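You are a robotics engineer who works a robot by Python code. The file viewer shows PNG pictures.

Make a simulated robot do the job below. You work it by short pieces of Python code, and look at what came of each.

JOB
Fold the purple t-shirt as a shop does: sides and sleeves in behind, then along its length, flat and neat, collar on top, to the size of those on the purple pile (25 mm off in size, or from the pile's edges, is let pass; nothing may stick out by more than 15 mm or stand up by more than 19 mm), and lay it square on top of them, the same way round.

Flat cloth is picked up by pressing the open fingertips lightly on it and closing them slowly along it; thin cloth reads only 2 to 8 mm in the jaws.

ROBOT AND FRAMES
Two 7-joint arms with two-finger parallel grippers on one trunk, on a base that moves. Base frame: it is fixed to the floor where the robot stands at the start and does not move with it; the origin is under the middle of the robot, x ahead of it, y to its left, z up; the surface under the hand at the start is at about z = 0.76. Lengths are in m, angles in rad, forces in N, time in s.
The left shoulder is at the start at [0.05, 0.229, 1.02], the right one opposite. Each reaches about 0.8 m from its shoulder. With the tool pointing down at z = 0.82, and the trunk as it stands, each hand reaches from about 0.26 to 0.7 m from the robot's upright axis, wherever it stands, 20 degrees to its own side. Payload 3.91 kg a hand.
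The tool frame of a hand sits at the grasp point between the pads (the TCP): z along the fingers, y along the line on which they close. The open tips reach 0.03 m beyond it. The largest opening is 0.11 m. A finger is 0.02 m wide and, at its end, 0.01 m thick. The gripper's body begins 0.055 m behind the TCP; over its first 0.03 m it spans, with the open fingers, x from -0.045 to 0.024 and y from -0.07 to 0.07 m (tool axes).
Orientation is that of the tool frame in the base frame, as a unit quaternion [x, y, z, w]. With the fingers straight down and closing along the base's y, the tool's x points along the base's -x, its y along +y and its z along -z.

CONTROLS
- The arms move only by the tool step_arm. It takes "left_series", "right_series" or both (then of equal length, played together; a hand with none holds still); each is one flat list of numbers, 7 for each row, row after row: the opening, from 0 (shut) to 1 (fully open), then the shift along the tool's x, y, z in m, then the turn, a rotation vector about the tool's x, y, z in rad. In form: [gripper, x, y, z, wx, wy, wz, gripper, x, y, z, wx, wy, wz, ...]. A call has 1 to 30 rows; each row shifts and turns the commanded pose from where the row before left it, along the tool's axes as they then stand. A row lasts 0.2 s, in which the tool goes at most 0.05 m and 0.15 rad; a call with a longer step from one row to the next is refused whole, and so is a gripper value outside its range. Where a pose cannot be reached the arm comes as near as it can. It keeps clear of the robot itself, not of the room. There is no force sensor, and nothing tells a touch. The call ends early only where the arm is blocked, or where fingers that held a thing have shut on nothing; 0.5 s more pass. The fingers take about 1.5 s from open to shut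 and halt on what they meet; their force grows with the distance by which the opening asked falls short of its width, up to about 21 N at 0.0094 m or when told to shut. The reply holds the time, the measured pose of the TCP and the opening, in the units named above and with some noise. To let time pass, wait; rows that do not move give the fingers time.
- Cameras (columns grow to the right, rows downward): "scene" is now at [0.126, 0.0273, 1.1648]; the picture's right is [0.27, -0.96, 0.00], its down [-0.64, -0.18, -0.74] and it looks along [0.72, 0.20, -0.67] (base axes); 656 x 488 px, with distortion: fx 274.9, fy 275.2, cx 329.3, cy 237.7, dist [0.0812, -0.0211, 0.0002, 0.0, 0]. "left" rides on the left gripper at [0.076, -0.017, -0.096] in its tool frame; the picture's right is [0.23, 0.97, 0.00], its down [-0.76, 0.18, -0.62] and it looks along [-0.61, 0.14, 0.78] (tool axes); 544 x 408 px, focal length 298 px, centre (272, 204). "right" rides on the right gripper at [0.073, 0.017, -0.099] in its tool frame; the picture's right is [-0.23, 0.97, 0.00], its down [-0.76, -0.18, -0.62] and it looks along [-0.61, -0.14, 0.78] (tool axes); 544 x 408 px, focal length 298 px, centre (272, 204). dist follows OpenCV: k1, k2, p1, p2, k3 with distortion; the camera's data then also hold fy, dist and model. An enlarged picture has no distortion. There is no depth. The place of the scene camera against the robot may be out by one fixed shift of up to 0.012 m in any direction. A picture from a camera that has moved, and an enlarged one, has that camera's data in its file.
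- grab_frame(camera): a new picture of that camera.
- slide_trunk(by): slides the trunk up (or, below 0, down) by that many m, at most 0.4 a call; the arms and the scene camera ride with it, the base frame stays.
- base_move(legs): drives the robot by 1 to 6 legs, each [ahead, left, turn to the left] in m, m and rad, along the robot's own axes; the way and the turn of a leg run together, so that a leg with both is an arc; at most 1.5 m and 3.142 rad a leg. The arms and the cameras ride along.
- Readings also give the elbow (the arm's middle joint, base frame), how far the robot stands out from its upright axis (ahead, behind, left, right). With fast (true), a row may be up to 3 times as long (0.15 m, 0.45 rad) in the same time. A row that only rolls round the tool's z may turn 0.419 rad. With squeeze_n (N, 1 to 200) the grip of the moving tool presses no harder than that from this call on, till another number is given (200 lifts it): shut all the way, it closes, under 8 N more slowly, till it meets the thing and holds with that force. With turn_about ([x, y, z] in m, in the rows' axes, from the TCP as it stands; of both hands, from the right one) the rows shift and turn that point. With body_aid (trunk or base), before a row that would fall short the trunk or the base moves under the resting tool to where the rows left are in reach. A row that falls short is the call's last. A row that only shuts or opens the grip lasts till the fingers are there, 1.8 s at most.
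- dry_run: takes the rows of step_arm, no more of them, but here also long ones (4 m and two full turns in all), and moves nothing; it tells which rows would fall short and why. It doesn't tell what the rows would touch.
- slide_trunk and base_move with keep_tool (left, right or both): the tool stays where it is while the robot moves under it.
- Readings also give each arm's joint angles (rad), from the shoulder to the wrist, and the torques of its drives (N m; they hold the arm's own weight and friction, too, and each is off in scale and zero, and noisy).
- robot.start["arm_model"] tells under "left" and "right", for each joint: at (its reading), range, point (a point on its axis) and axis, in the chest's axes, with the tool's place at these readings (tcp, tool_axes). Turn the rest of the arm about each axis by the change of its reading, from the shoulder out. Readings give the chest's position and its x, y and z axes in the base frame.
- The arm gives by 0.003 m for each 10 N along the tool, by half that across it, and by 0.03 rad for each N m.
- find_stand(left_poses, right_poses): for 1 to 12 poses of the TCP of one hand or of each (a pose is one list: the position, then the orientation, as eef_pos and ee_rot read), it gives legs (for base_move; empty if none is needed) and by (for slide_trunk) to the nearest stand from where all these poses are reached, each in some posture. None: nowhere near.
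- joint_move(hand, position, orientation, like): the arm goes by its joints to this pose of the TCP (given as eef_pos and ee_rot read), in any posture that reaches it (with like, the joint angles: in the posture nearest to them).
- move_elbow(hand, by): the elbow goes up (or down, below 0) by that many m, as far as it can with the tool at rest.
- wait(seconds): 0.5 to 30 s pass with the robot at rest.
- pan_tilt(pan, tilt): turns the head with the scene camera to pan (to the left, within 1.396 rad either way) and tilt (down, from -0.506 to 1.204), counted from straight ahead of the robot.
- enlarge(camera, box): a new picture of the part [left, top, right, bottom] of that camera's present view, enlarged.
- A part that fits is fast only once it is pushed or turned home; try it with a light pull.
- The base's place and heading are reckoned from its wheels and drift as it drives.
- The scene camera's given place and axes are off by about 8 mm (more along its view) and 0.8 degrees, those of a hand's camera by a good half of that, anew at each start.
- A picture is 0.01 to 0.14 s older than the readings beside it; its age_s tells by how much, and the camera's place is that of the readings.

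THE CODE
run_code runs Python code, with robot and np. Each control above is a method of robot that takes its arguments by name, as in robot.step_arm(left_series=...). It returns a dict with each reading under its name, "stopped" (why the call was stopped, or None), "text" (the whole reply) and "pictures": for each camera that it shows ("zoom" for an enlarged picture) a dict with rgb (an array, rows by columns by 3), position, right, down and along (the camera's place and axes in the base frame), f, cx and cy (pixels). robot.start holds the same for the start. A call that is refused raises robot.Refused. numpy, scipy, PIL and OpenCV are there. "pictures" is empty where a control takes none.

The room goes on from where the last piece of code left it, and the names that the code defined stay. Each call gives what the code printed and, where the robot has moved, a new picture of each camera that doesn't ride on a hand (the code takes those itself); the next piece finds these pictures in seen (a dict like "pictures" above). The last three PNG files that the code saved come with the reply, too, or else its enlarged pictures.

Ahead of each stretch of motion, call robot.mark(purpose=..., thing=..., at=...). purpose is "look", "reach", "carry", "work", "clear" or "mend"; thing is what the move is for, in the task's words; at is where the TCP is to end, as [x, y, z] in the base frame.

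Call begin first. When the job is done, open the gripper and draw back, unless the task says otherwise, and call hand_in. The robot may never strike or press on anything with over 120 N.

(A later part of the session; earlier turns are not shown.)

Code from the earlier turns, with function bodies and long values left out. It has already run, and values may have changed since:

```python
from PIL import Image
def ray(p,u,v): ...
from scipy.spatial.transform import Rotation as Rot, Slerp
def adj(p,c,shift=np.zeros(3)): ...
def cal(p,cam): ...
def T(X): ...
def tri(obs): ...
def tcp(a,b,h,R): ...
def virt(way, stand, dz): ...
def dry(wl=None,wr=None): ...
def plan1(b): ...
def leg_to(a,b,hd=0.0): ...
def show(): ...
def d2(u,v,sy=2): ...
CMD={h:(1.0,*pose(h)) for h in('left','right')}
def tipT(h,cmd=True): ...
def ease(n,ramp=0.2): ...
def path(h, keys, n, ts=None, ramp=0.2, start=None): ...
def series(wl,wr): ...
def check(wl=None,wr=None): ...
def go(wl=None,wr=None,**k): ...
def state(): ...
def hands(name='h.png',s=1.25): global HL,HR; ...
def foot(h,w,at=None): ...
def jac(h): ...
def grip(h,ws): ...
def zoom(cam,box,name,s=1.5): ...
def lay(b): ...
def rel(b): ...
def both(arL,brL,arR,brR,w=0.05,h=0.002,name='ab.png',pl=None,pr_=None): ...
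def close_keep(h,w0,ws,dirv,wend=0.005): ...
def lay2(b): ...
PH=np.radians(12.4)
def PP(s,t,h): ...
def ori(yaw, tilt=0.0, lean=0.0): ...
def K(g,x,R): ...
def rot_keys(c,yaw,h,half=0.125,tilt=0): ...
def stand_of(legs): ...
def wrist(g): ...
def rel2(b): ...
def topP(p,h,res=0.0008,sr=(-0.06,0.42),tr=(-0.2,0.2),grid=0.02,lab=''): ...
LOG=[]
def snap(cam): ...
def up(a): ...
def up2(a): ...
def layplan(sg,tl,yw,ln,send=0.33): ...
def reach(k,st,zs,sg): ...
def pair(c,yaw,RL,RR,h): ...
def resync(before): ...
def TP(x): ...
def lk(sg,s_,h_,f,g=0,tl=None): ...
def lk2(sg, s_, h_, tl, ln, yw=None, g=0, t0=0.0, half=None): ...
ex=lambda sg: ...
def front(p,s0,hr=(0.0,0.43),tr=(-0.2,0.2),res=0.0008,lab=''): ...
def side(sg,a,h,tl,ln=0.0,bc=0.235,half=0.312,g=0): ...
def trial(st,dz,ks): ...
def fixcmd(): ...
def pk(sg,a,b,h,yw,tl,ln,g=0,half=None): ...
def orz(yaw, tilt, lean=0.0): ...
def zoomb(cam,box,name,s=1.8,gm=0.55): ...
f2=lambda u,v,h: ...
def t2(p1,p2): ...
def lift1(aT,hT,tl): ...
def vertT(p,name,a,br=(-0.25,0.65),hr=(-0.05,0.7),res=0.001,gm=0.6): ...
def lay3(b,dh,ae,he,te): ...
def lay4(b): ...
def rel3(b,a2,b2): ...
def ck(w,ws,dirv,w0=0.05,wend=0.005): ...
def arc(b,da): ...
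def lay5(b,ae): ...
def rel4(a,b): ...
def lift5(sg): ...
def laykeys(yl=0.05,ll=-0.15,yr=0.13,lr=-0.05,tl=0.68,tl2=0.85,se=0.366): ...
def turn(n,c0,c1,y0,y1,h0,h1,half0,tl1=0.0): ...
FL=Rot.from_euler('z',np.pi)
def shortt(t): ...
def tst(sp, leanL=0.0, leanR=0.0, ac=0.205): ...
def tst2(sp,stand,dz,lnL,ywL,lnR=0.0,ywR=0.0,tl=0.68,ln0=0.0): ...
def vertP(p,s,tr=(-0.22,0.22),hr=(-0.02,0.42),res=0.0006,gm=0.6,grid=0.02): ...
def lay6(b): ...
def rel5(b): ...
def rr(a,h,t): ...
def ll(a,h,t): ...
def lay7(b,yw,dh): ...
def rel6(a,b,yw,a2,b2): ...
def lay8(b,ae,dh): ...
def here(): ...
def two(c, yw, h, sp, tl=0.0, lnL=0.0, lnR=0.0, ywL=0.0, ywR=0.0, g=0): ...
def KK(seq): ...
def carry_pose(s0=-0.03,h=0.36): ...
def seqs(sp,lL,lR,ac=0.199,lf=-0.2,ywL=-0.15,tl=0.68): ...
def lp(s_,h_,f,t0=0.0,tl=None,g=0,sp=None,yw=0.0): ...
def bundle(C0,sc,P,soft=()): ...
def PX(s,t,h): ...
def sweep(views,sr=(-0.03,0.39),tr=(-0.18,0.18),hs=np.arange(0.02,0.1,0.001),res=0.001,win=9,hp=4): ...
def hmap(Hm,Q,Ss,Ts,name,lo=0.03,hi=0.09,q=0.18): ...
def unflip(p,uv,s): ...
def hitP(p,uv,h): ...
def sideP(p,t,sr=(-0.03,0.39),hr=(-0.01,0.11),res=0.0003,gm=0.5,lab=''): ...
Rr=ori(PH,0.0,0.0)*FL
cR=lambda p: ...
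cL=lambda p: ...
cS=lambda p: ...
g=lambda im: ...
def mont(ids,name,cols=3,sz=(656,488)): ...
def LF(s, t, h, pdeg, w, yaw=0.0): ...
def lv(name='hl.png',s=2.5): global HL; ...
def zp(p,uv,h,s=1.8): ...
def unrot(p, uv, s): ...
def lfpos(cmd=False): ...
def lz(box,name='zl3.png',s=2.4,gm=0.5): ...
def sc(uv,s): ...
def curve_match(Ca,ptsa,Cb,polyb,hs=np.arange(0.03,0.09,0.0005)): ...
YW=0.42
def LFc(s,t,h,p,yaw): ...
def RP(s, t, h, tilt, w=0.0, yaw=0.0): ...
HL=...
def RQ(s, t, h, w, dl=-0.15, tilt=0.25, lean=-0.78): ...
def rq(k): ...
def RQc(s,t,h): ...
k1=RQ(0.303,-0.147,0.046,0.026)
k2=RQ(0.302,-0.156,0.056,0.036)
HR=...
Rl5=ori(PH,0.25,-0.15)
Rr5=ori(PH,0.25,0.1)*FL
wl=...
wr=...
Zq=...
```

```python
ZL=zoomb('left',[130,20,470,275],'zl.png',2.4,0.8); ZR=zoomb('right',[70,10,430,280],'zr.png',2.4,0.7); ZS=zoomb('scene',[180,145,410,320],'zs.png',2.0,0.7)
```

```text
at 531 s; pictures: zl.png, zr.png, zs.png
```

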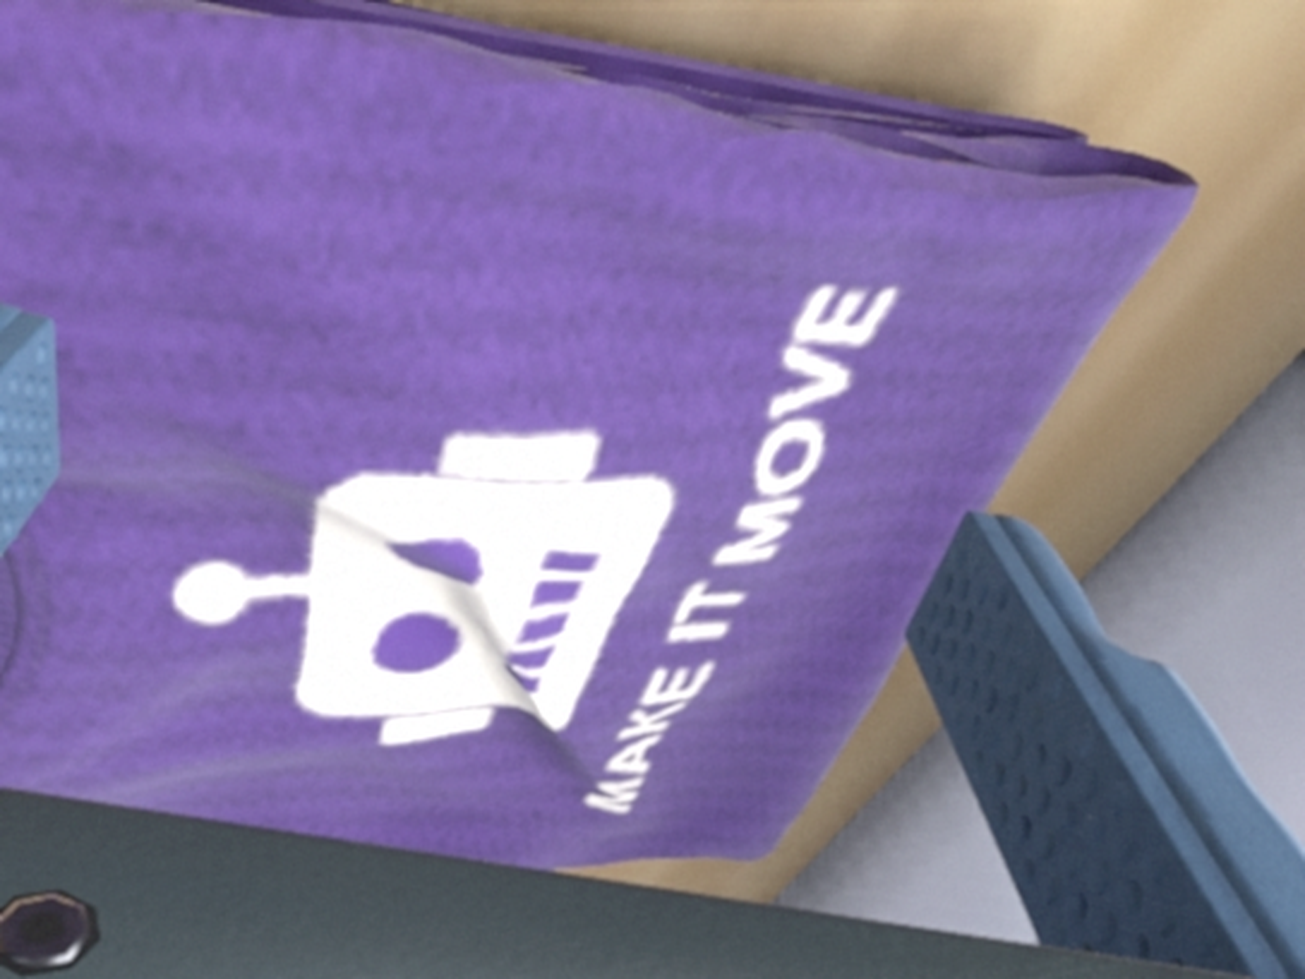

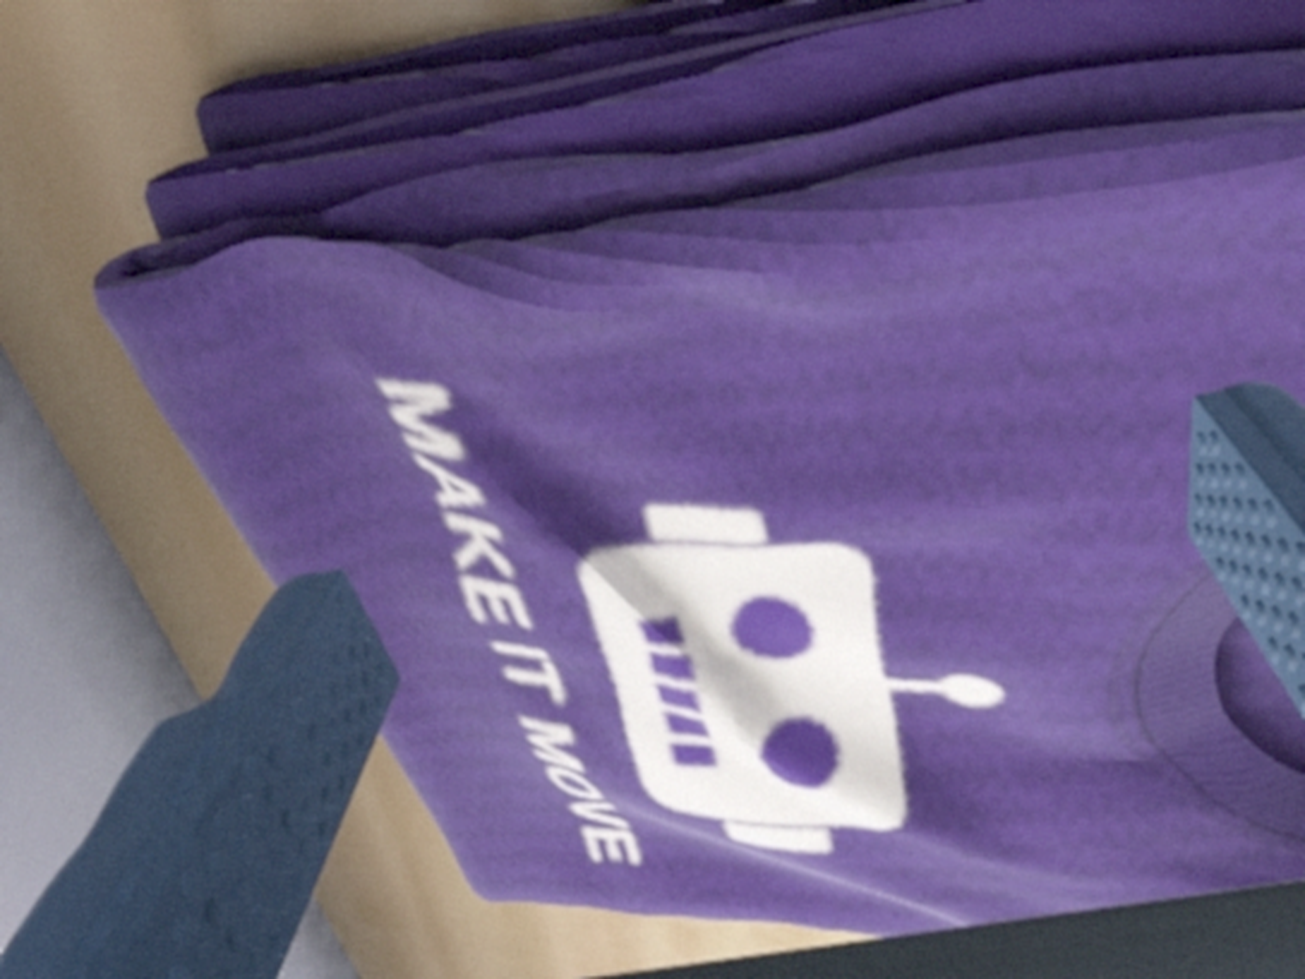

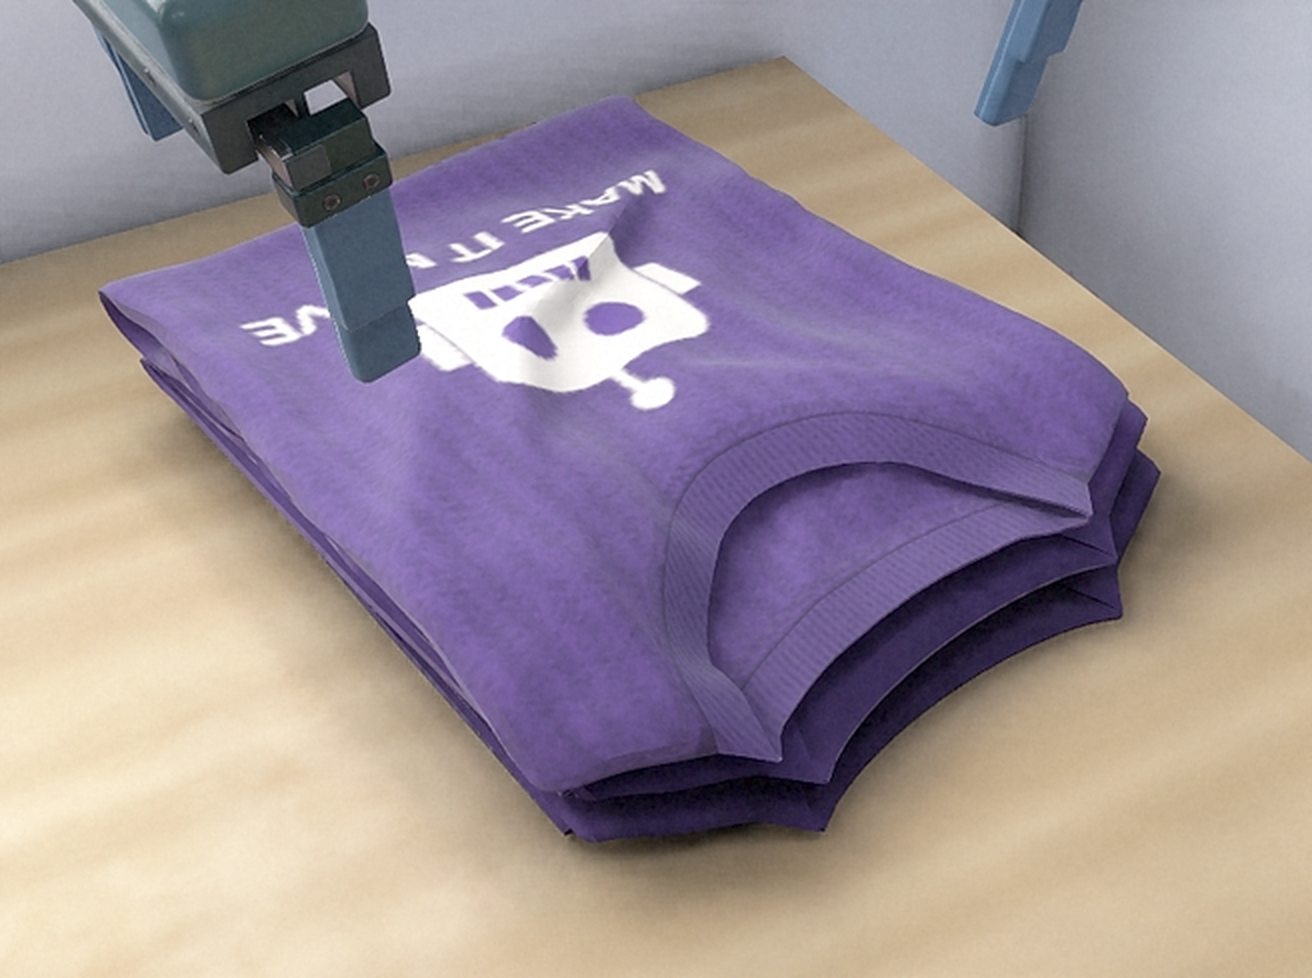

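```python
P={'ball':{'L':(212,593),'R':(972,691),'S':(653,393)},
   'eyeR':{'L':(416,643),'R':(772,628),'S':(614,319)},
   'earLn':{'L':(450,435),'R':(831,851),'S':(441,371)},
   'earLf':{'L':(599,434),'R':(733,845)},
   'earRn':{'L':(381,744),'R':(759,510),'S':(699,283)},
   'earRf':{'L':(488,730),'R':(645,505),'S':(655,263)},
   'Ef':{'L':(897,290),'R':(592,862),'S':(240,324)},
   'En':{'L':(826,286),'R':(639,866),'S':(263,346)},
   'Mf':{'L':(626,813),'R':(376,378),'S':(662,171)},
   'Mn':{'L':(586,804),'R':(442,384),'S':(664,192)},
   'tooth':{'L':(599,556),'R':(677,766),'S':(464,297)},
   'FL':{'L':(1196,185),'R':(483,898),'S':(99,290)},
   'FR':{'L':(768,856),'R':(97,290),'S':(628,98)}}
C,XB2=bundle({'L':cal(ZL,'left'),'R':cal(ZR,'right'),'S':cal(ZS,'scene')},{'L':2.4,'R':2.4,'S':2.0},P,soft=('FR','FL'))
fullL=adj(cal(HL,'left'),XB2['L']); fullR=adj(cal(HR,'right'),XB2['R'])
Sprev=adj(cal([l for l in LOG if l[1]=='scene'][-1][2],'scene'),XB2['S'])
Hm,Q,Ss,Ts=sweep([fullL,fullR,C['S']]); hmap(Hm,Q,Ss,Ts,'hm.png',0.04,0.09)
m=(Q>0.25)&(np.abs(Ts)[None]<0.125)&((Ss>0.01)&(Ss<0.35))[:,None]; print(np.percentile(Hm[m],[5,25,50,75,95,99]),m.mean())
```

```text
rms 0.41 [[ 0.003  -0.0001 -0.      0.0006 -0.0003  0.0068]
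 [ 0.0016  0.0007 -0.     -0.0015  0.0058  0.004 ]
 [ 0.0021  0.0005  0.0005  0.0031  0.0019 -0.0055]]
ball [0.1503 0.015  0.0658]
eyeR [ 0.2032 -0.0054  0.0625]
earLn [0.1959 0.0736 0.0797]
earLf [0.2287 0.0748 0.0781]
earRn [ 0.1988 -0.0456  0.0637]
earRf [ 0.2309 -0.0457  0.0591]
Ef [0.2934 0.1079 0.0656]
En [0.2749 0.1075 0.066 ]
Mf [ 0.2879 -0.0898  0.0624]
Mn [ 0.2735 -0.0844  0.0598]
tooth [0.2392 0.0387 0.0758]
FL [0.353  0.139  0.0658]
FR [ 0.3533 -0.1194  0.0637]
[0.027 0.059 0.064 0.07  0.084 0.091] 0.49717603589337556
at 531 s; pictures: hm.png
```

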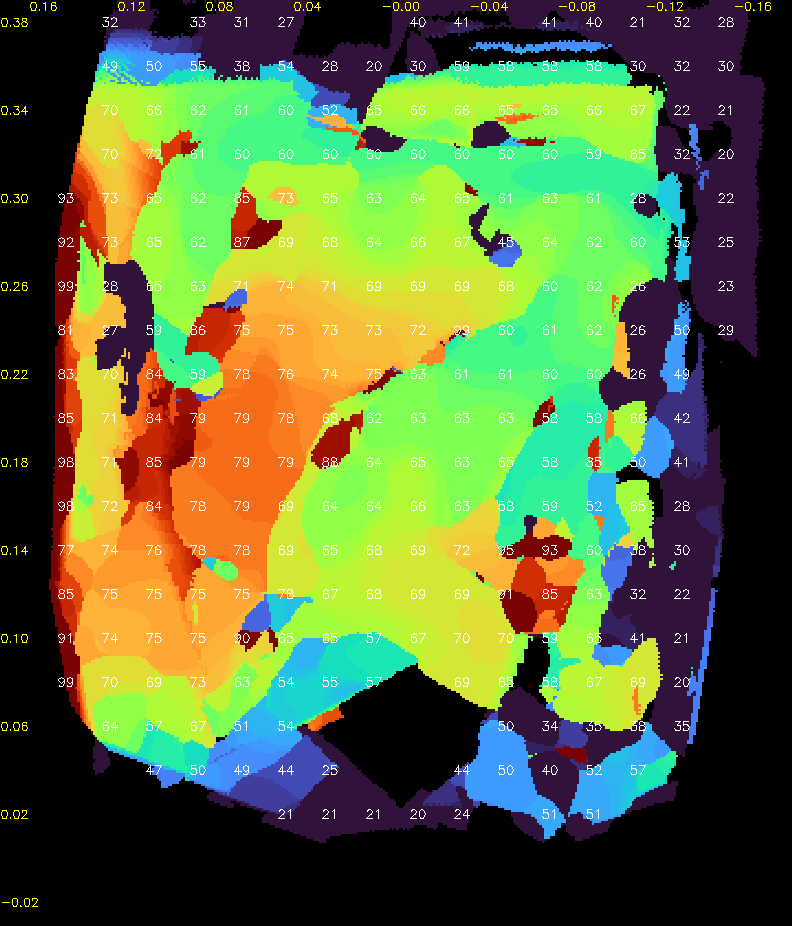

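```python
Rl=ori(PH,0.12,-0.62)
wl=path('left',[(0.11,PP(0.165,0.185,0.115),ori(PH,0.18,-0.42)),(0.11,PP(0.16,0.195,0.052),Rl)],11,ramp=0.25)
wr=path('right',[(0.10,PP(0.135,-0.103,0.10),Rr)],11,ramp=0.25)
if check(wl,wr):
    robot.mark(purpose='reach',thing='purple t-shirt',at=[float(x) for x in wl[-1][1]])
    go(wl,wr); state(); hands('h.png',1.6)
    zl=robot.enlarge(camera='left',box=[130,120,400,310])['pictures']['zoom']
    im=(255*(zl['rgb']/255.)**0.5).astype(np.uint8)[::-1,::-1]; Image.fromarray(im).resize((int(im.shape[1]*2.6),int(im.shape[0]*2.6)),Image.LANCZOS).save('zl.png')
    XB=XB2
    Image.fromarray(np.vstack([sideP(cL(HL),0.13,lab='t=.13'),sideP(cL(HL),0.07,lab='t=.07')])).save('side.png')
```

```text
left_series 11 max step 0.0189 0.055
right_series 11 max step 0.0077 0.03
every row is in reach
left cmd [ 0.3758 -0.1466  0.052 ] meas [ 0.3777 -0.1465  0.0508] dR [-0.012  0.006 -0.003] w 0.1088 q [1.534, 0.583, -1.684, 1.676, 1.48, -0.815, -0.143] tau [14.79, 0.84, 7.29, 0.31, 0.09, 0.47, -0.02]
right cmd [ 0.4153 -0.443   0.1   ] meas [ 0.4158 -0.4415  0.0988] dR [ 0.004  0.002 -0.011] w 0.1008 q [1.848, 0.478, -2.07, 0.916, -1.15, 1.436, 1.566] tau [18.25, -0.06, 4.01, -1.97, 0.04, 0.04, 0.05]
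at 534 s; pictures: scene, h.png, zl.png, side.png
```

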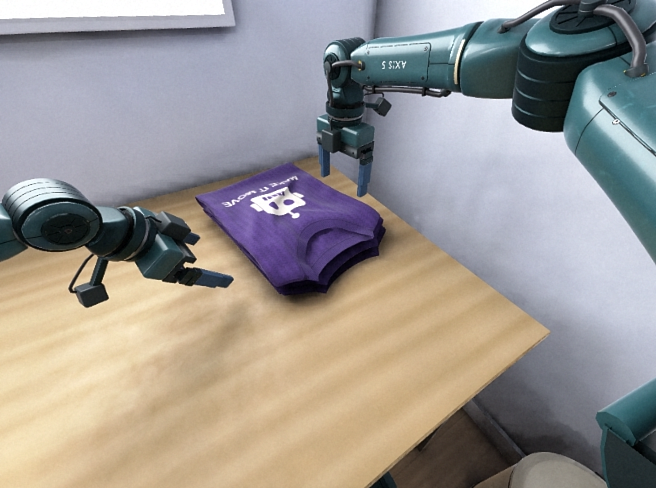

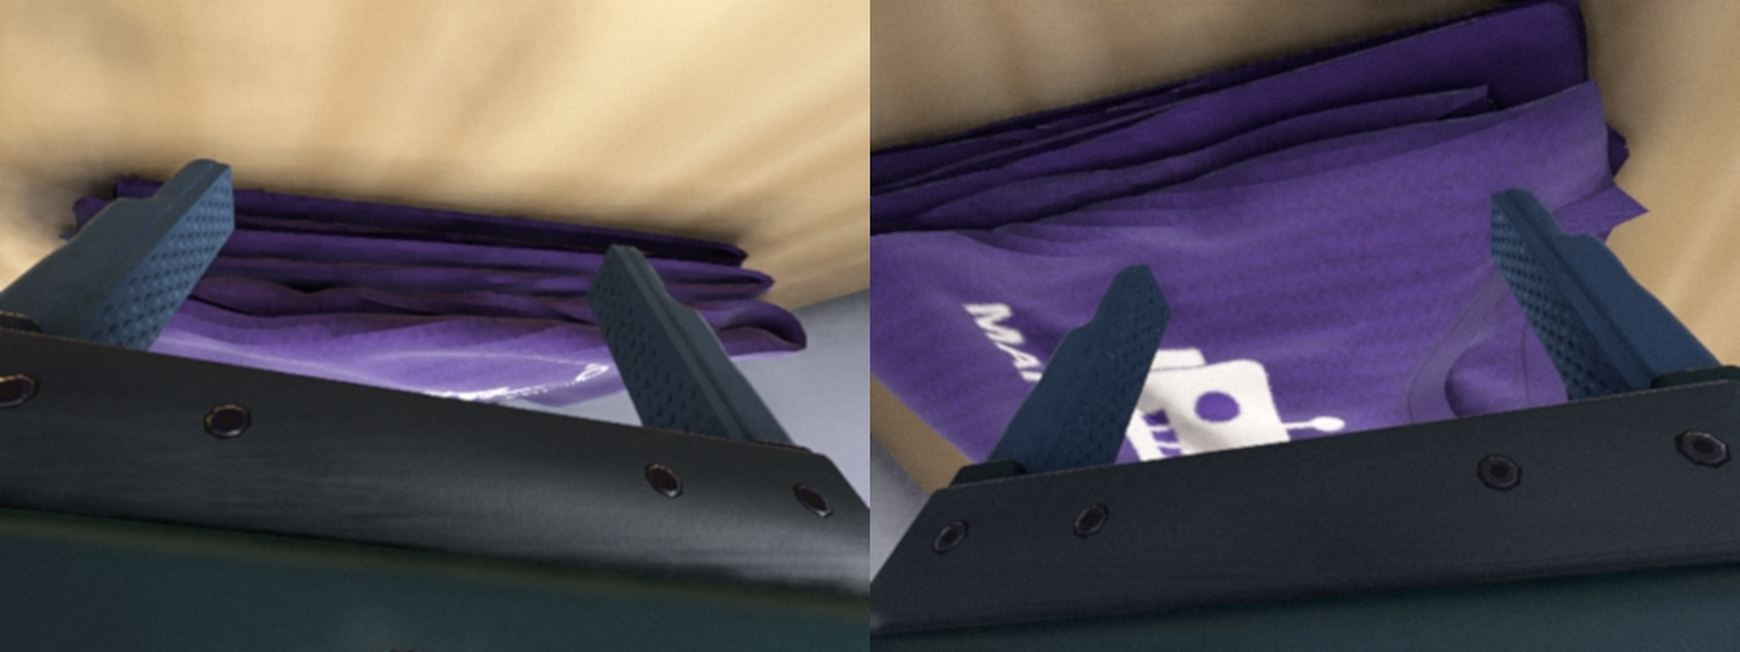

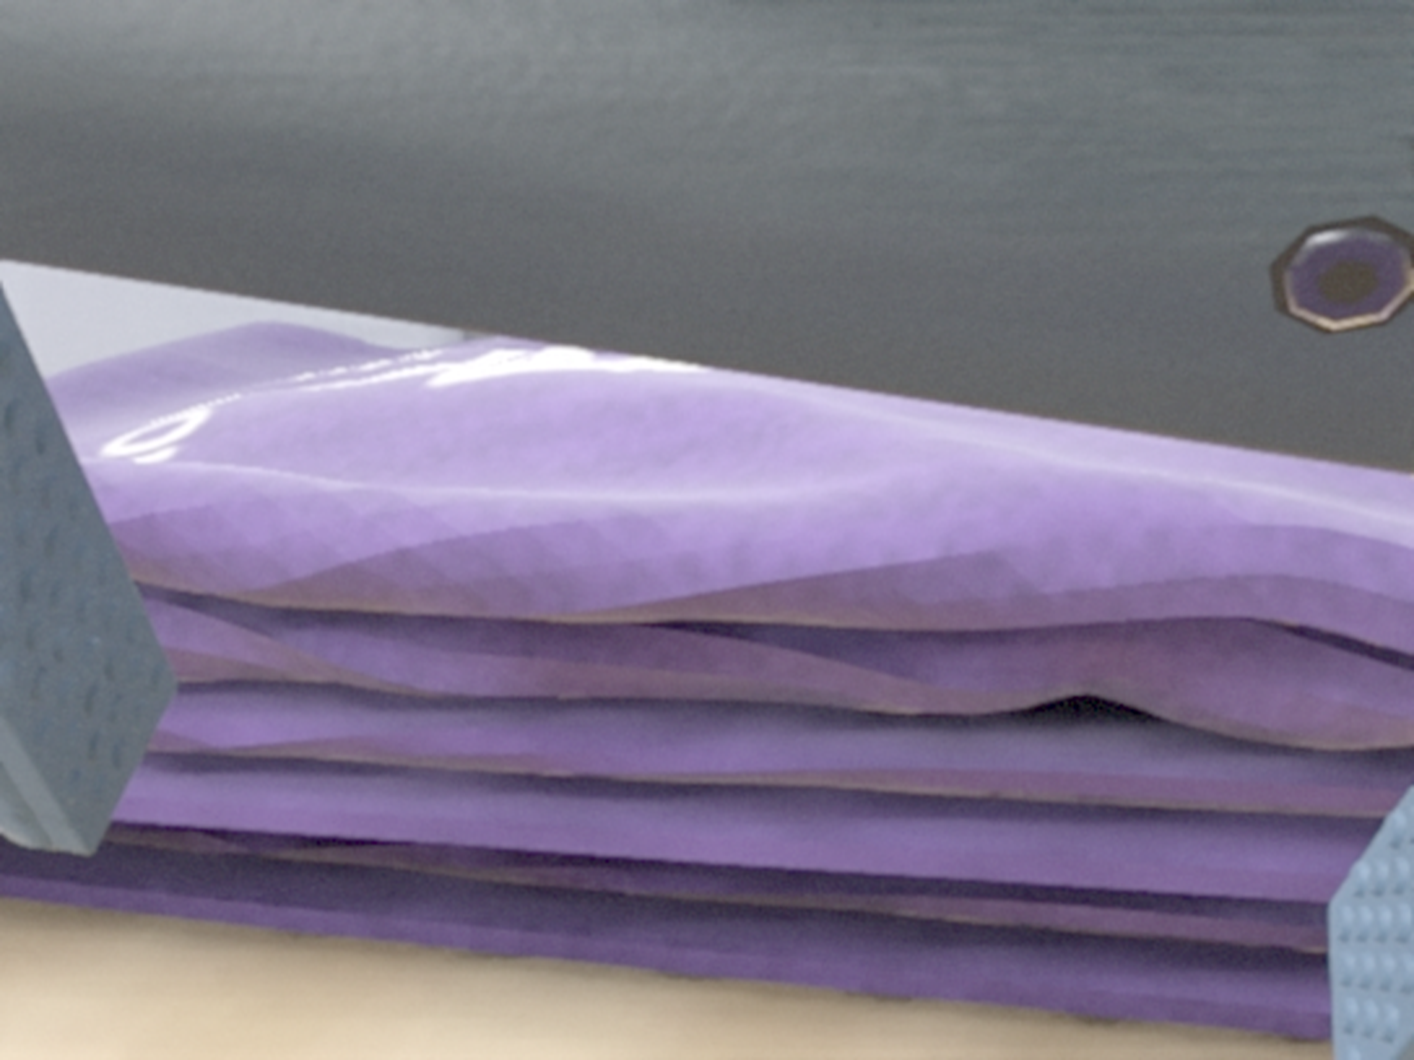

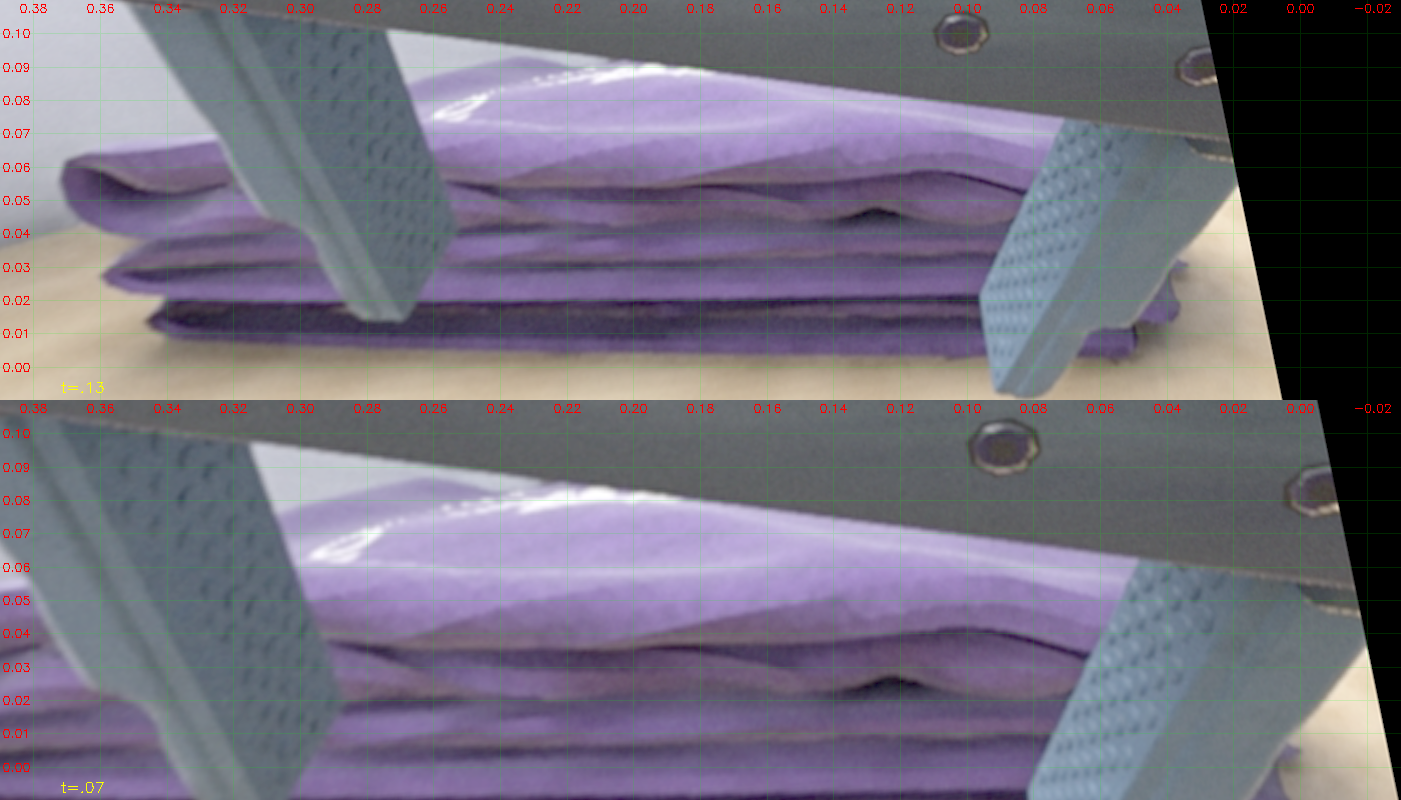

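```python
LA=HL
wr=path('right',[(0.10,PP(0.135,-0.101,0.058),Rr),(0.10,PP(0.135,-0.101,0.0505),Rr),(0.10,PP(0.1335,-0.105,0.050),Rr),(0.10,PP(0.129,-0.114,0.050),Rr)],14,ts=[0.33,0.52,0.7,1.0],ramp=0.2)
if check(None,wr):
    robot.mark(purpose='work',thing='purple t-shirt',at=[float(x) for x in wr[-1][1]])
    go(None,wr); state(); hands('h.png',1.6); Zq=zoomb('scene',[180,145,410,320],'z.png',1.8,0.7)
    Image.fromarray(np.vstack([sideP(cL(LA),0.07,lab='before t=.07'),sideP(cL(HL),0.07,lab='after t=.07')])).save('side.png')
```

```text
right_series 14 max step 0.0121 0.0
every row is in reach
left cmd [ 0.3758 -0.1466  0.052 ] meas [ 0.3782 -0.1467  0.0507] dR [-0.007  0.    -0.006] w 0.1088 q [1.529, 0.585, -1.681, 1.67, 1.489, -0.812, -0.152] tau [14.33, 0.93, 7.33, 0.4, 0.07, 0.55, -0.03]
right cmd [ 0.4118 -0.455   0.05  ] meas [ 0.4127 -0.4531  0.0504] dR [ 0.004 -0.001 -0.011] w 0.1008 q [1.768, 0.504, -2.079, 0.929, -1.178, 1.353, 1.553] tau [16.76, 0.71, 3.19, -2.14, -0.43, 0.02, 0.08]
at 538 s; pictures: scene, h.png, z.png, side.png
```

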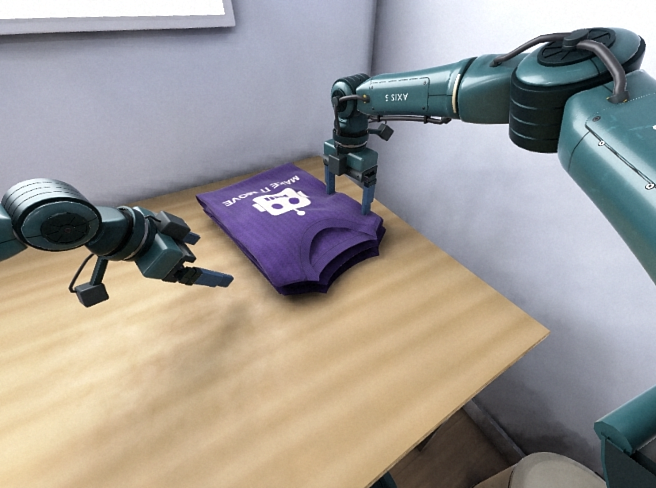

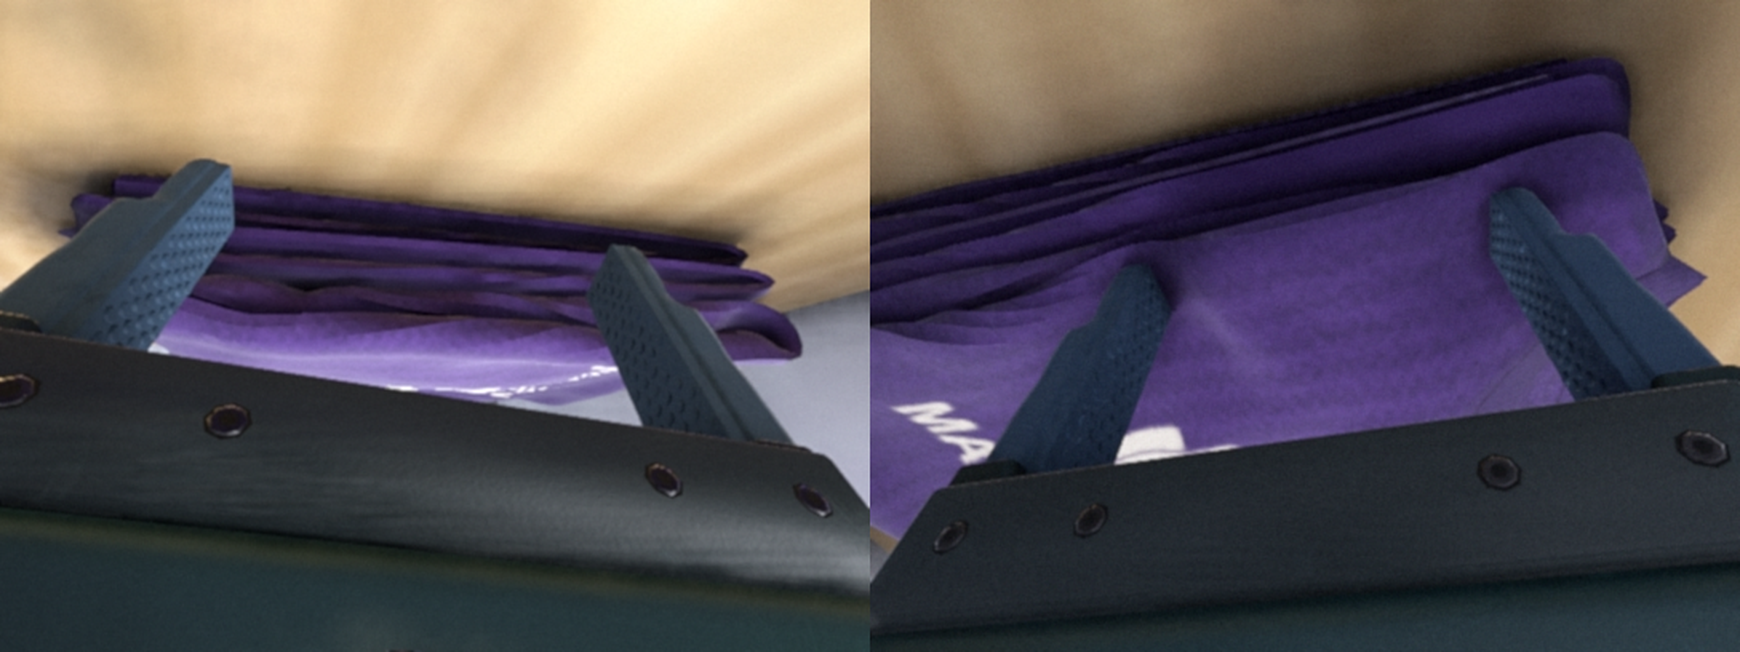

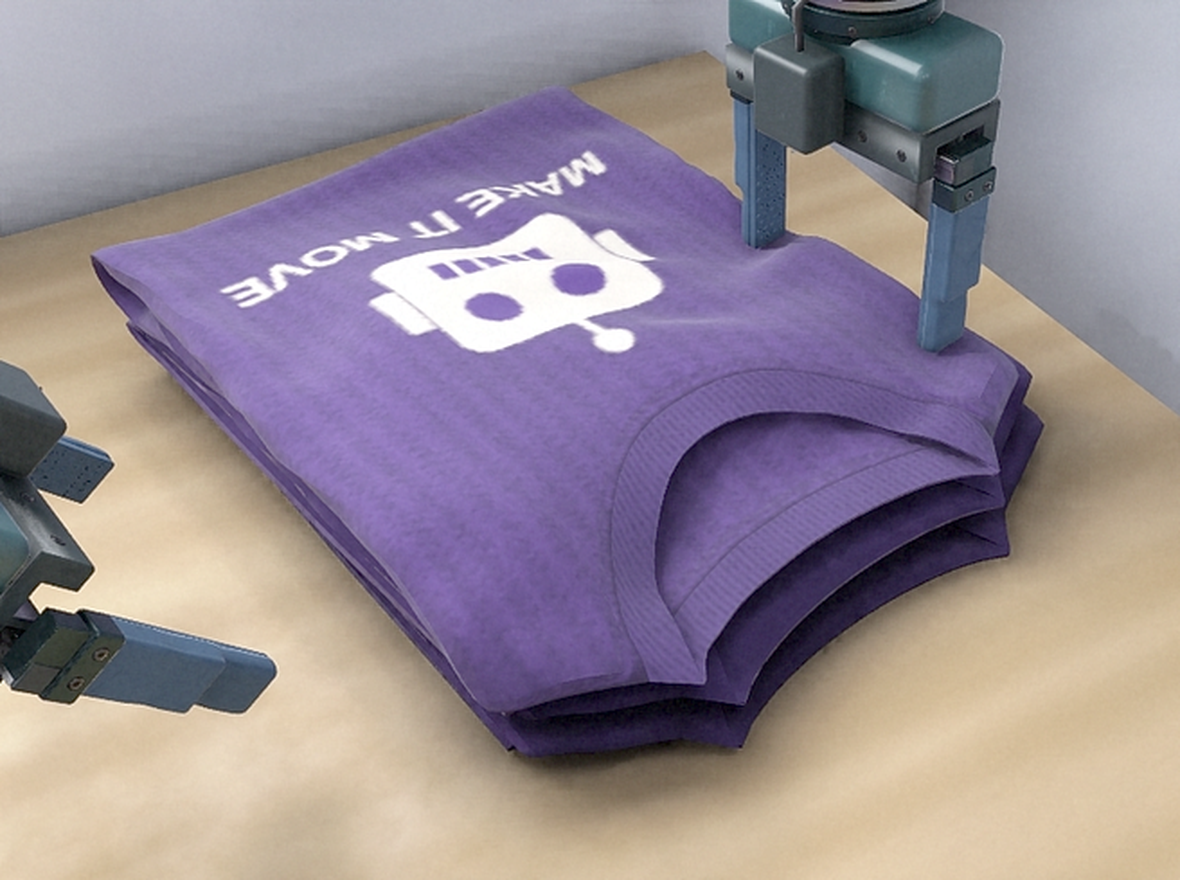

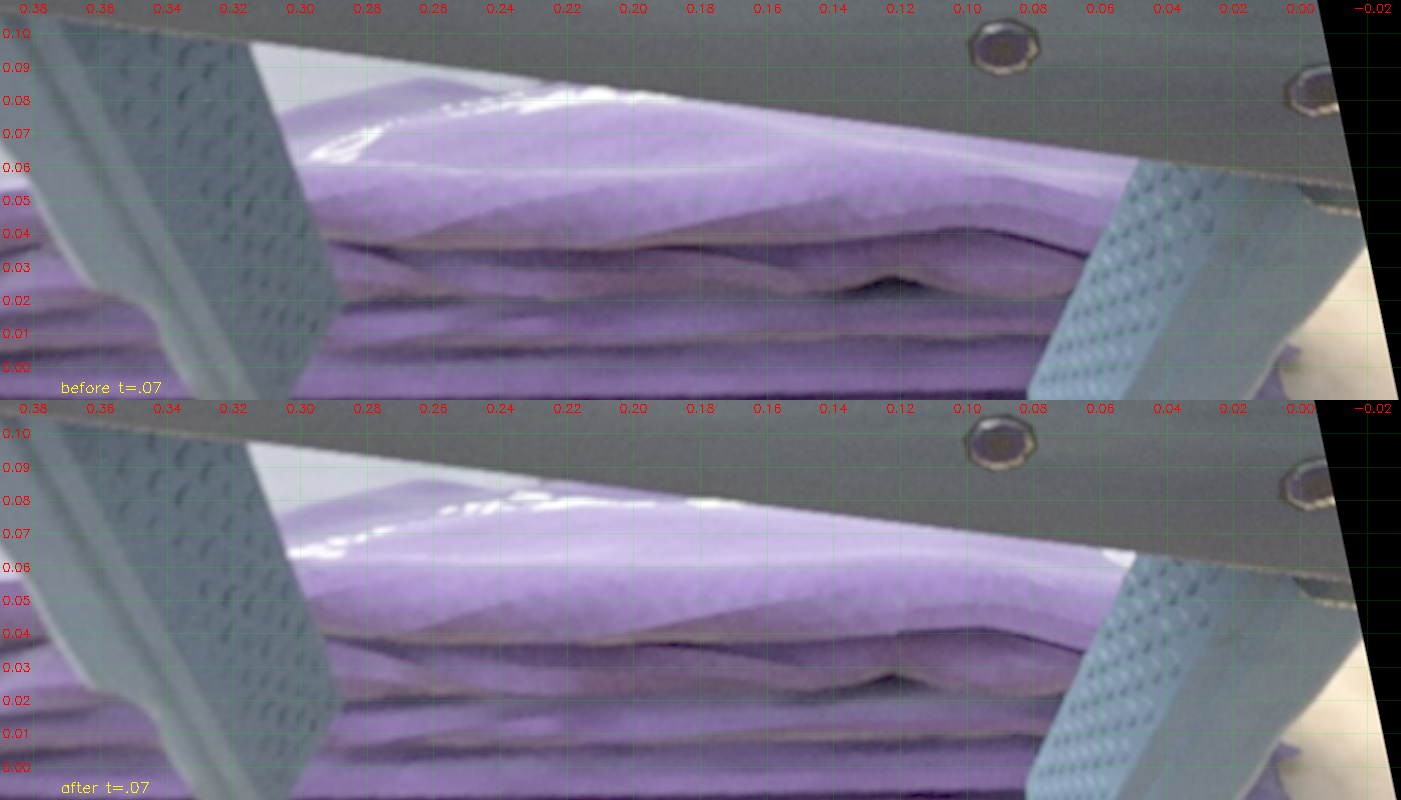

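```python
zl=robot.enlarge(camera='left',box=[200,205,380,265])['pictures']['zoom']
im=(255*(zl['rgb']/255.)**0.9).astype(np.uint8)[::-1,::-1]; Image.fromarray(im).resize((int(im.shape[1]*3),int(im.shape[0]*3)),Image.LANCZOS).save('zl.png')
zs=zoomb('scene',[215,168,325,228],'zs.png',2.0,0.8)
print(zl['rgb'].shape,zs['rgb'].shape)
```

```text
(408, 544, 3) (489, 656, 3)
at 538 s; pictures: zl.png, zs.png
```

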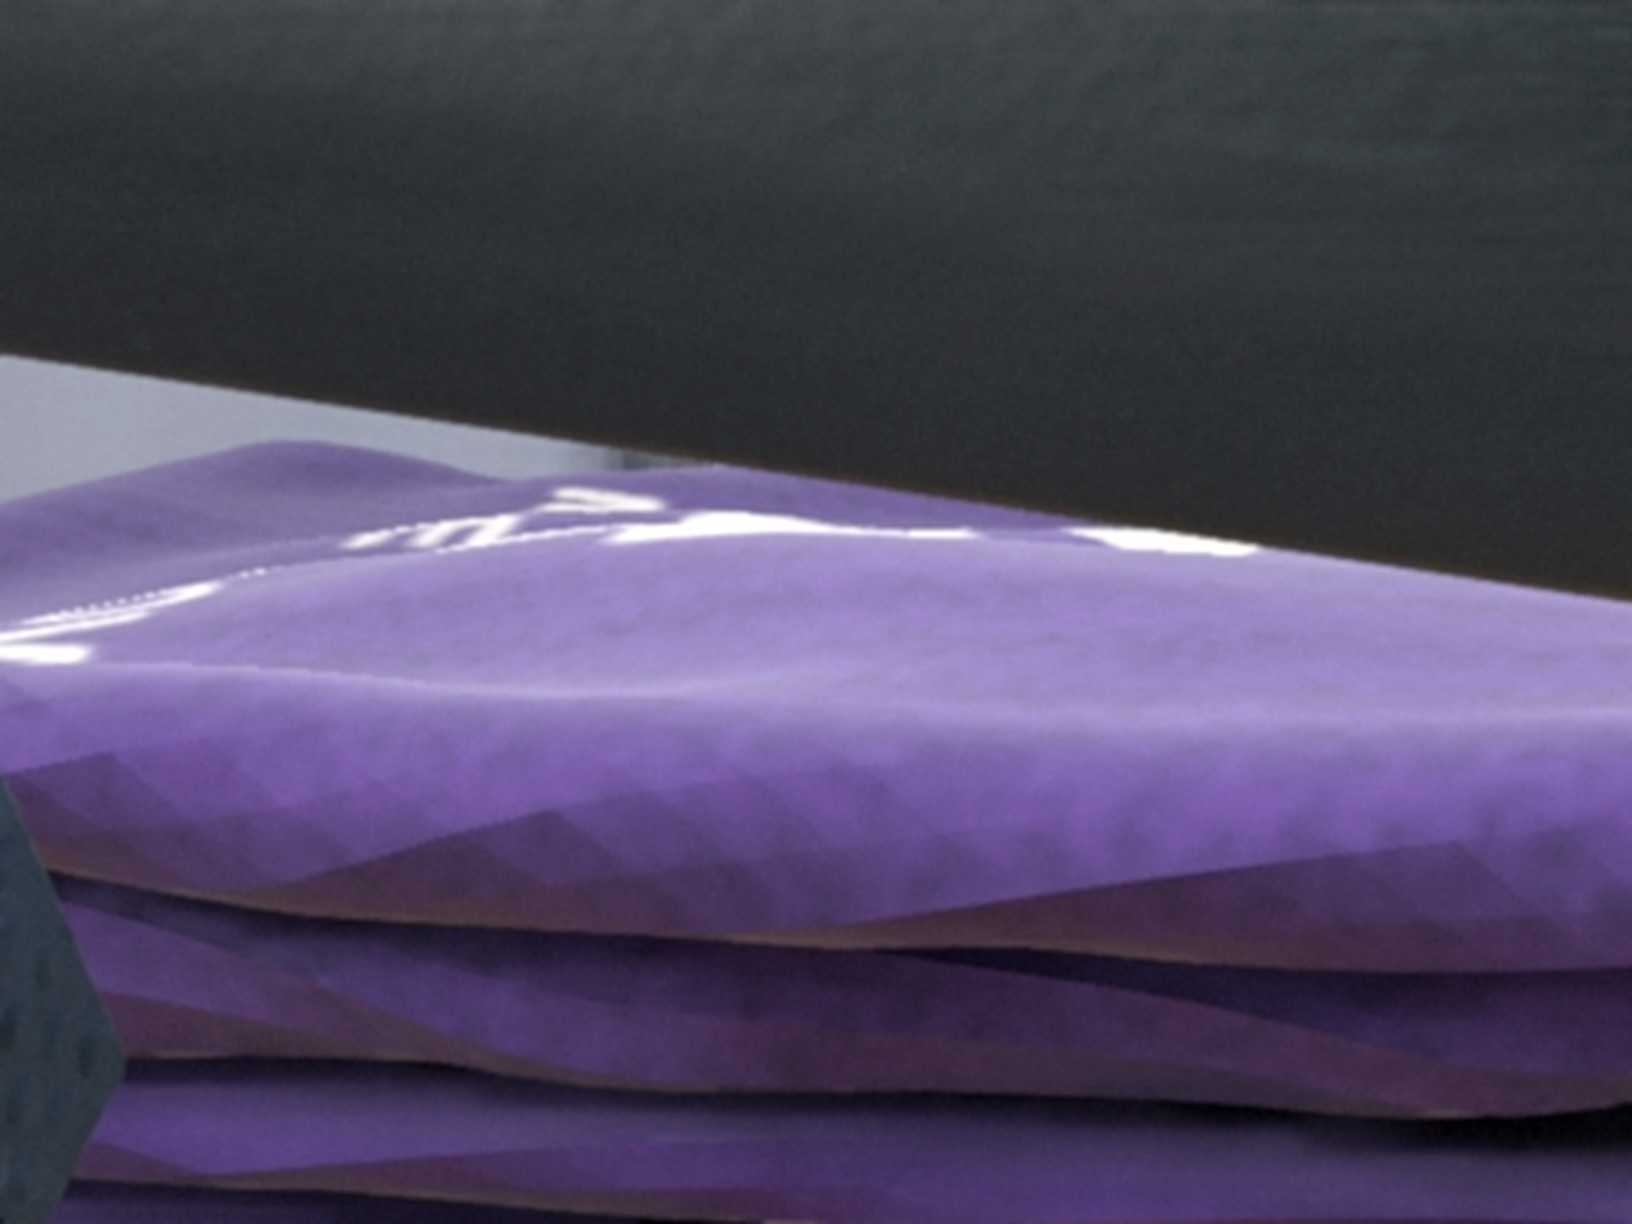

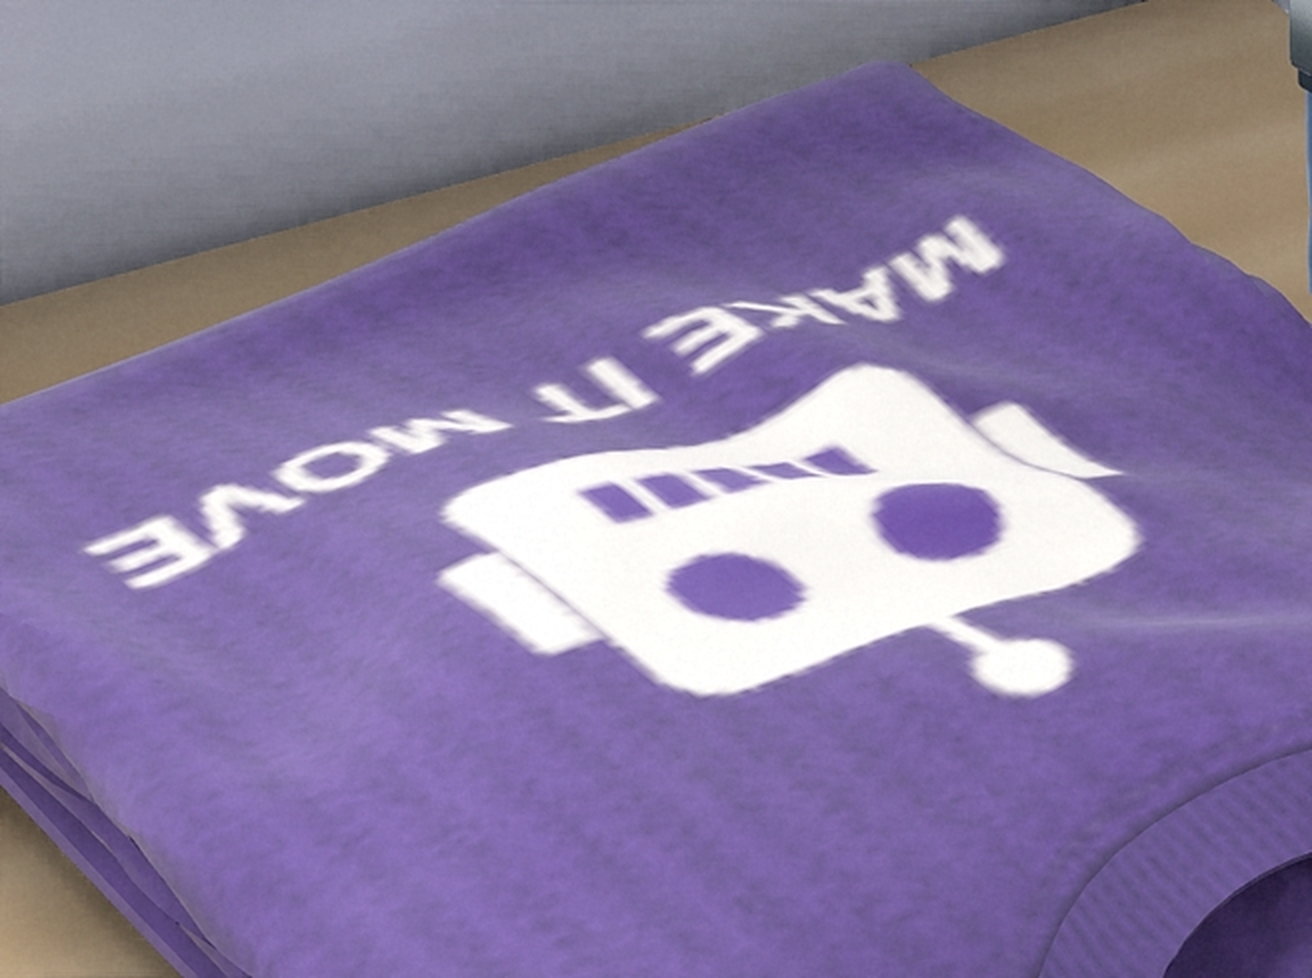

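```python
CL_=cL(zl); CS=cS(zs)
for n,a,b in [('earf',(605,540),(440,578)),('earn',(978,535),(547,655)),('En',(92,655),(135,588)),('FR',(290,441),(895,62))]:
    X,e=tri([(CL_,np.array(unflip(zl,a,3))),(CS,sc(b,2.0))]); print(n,TP(T(X)).round(4),e)
for n,uv in dict(e1=(300,915),e2=(800,945),e3=(1400,972),h1=(300,1058),h2=(800,1093),h3=(1400,1118),p1=(300,1180),p2=(800,1215)).items():
    o=CL_['position']; d=ray(CL_,*unflip(zl,uv,3)); po=TP(T(o)); pd=TP(T(o+d))-po
    print(n,[(po+pd*(t-po[1])/pd[1]).round(4) for t in (0.133,0.125)])
```

```text
earf [0.2305 0.0683 0.0761] [array([-3.8, -4.6]), array([-2.7, -4.3])]
earn [0.1937 0.0682 0.0784] [array([-1.5, -1.9]), array([-1. , -1.8])]
En [0.2657 0.108  0.072 ] [array([1.1, 1.2]), array([0.7, 1. ])]
FR [ 0.3521 -0.1182  0.0663] [array([-1.5, -1.7]), array([-1.4, -2.1])]
e1 [array([0.2354, 0.133 , 0.0564]), array([0.2392, 0.125 , 0.0541])]
e2 [array([0.195 , 0.133 , 0.0563]), array([0.1971, 0.125 , 0.0539])]
e3 [array([0.1501, 0.133 , 0.0568]), array([0.1504, 0.125 , 0.0545])]
h1 [array([0.2362, 0.133 , 0.0446]), array([0.2401, 0.125 , 0.0417])]
h2 [array([0.1952, 0.133 , 0.0445]), array([0.1973, 0.125 , 0.0416])]
h3 [array([0.1497, 0.133 , 0.0457]), array([0.1499, 0.125 , 0.0428])]
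p1 [array([0.2369, 0.133 , 0.0342]), array([0.2408, 0.125 , 0.0309])]
p2 [array([0.1953, 0.133 , 0.0345]), array([0.1975, 0.125 , 0.0312])]
at 538 s; pictures: none, as the robot has not moved
```

```python
Rs=ori(PH,0.0,-0.25)
wl=path('left',[(0.09,PP(0.175,0.15,0.105),ori(PH,0.06,-0.42)),(0.07,PP(0.185,0.075,0.098),Rs),(0.065,PP(0.187,0.062,0.075),Rs),(0.065,PP(0.187,0.064,0.0585),Rs)],15,ts=[0.3,0.6,0.8,1.0],ramp=0.2)
w2=path('left',[(0.065,PP(0.187,0.112,0.0575),Rs)],10,start=wl[-1])
print(dry(wl+w2))
for k in wl[::2]: print(np.array([TP(T(k[1]+k[2].apply([0.01,sg*(k[0]*0.055+0.005),0.03]))) for sg in(-1,1)]).round(3).tolist())
if check(wl):
    robot.mark(purpose='work',thing='purple t-shirt',at=[float(x) for x in w2[-1][1]])
    go(wl); state(); hands('h.png',1.6); Zq=zoomb('scene',[180,145,410,320],'z.png',1.8,0.7)
```

```text
every row is in reach
[[0.103, 0.201, 0.046], [0.221, 0.201, 0.06]]
[[0.114, 0.184, 0.079], [0.223, 0.184, 0.089]]
[[0.126, 0.158, 0.098], [0.225, 0.158, 0.104]]
[[0.137, 0.115, 0.098], [0.226, 0.115, 0.101]]
[[0.145, 0.083, 0.095], [0.225, 0.083, 0.095]]
[[0.149, 0.072, 0.076], [0.225, 0.072, 0.076]]
[[0.149, 0.072, 0.061], [0.224, 0.072, 0.061]]
[[0.149, 0.074, 0.056], [0.224, 0.074, 0.056]]
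left_series 15 max step 0.0249 0.054
every row is in reach
left cmd [ 0.4303 -0.2687  0.0585] meas [ 0.433  -0.2683  0.0575] dR [-0.007  0.001 -0.009] w 0.0651 q [1.566, -0.276, -1.634, 0.403, 1.751, -1.326, -0.559] tau [15.26, 1.15, 2.75, -0.36, 0.18, -0.02, -0.08]
right cmd [ 0.4118 -0.455   0.05  ] meas [ 0.4123 -0.4534  0.0505] dR [ 0.004 -0.001 -0.011] w 0.1008 q [1.782, 0.501, -2.11, 0.932, -1.154, 1.34, 1.55] tau [16.43, 0.17, 3.12, -2.56, -0.26, 0.18, 0.04]
at 541 s; pictures: scene, h.png, z.png
```

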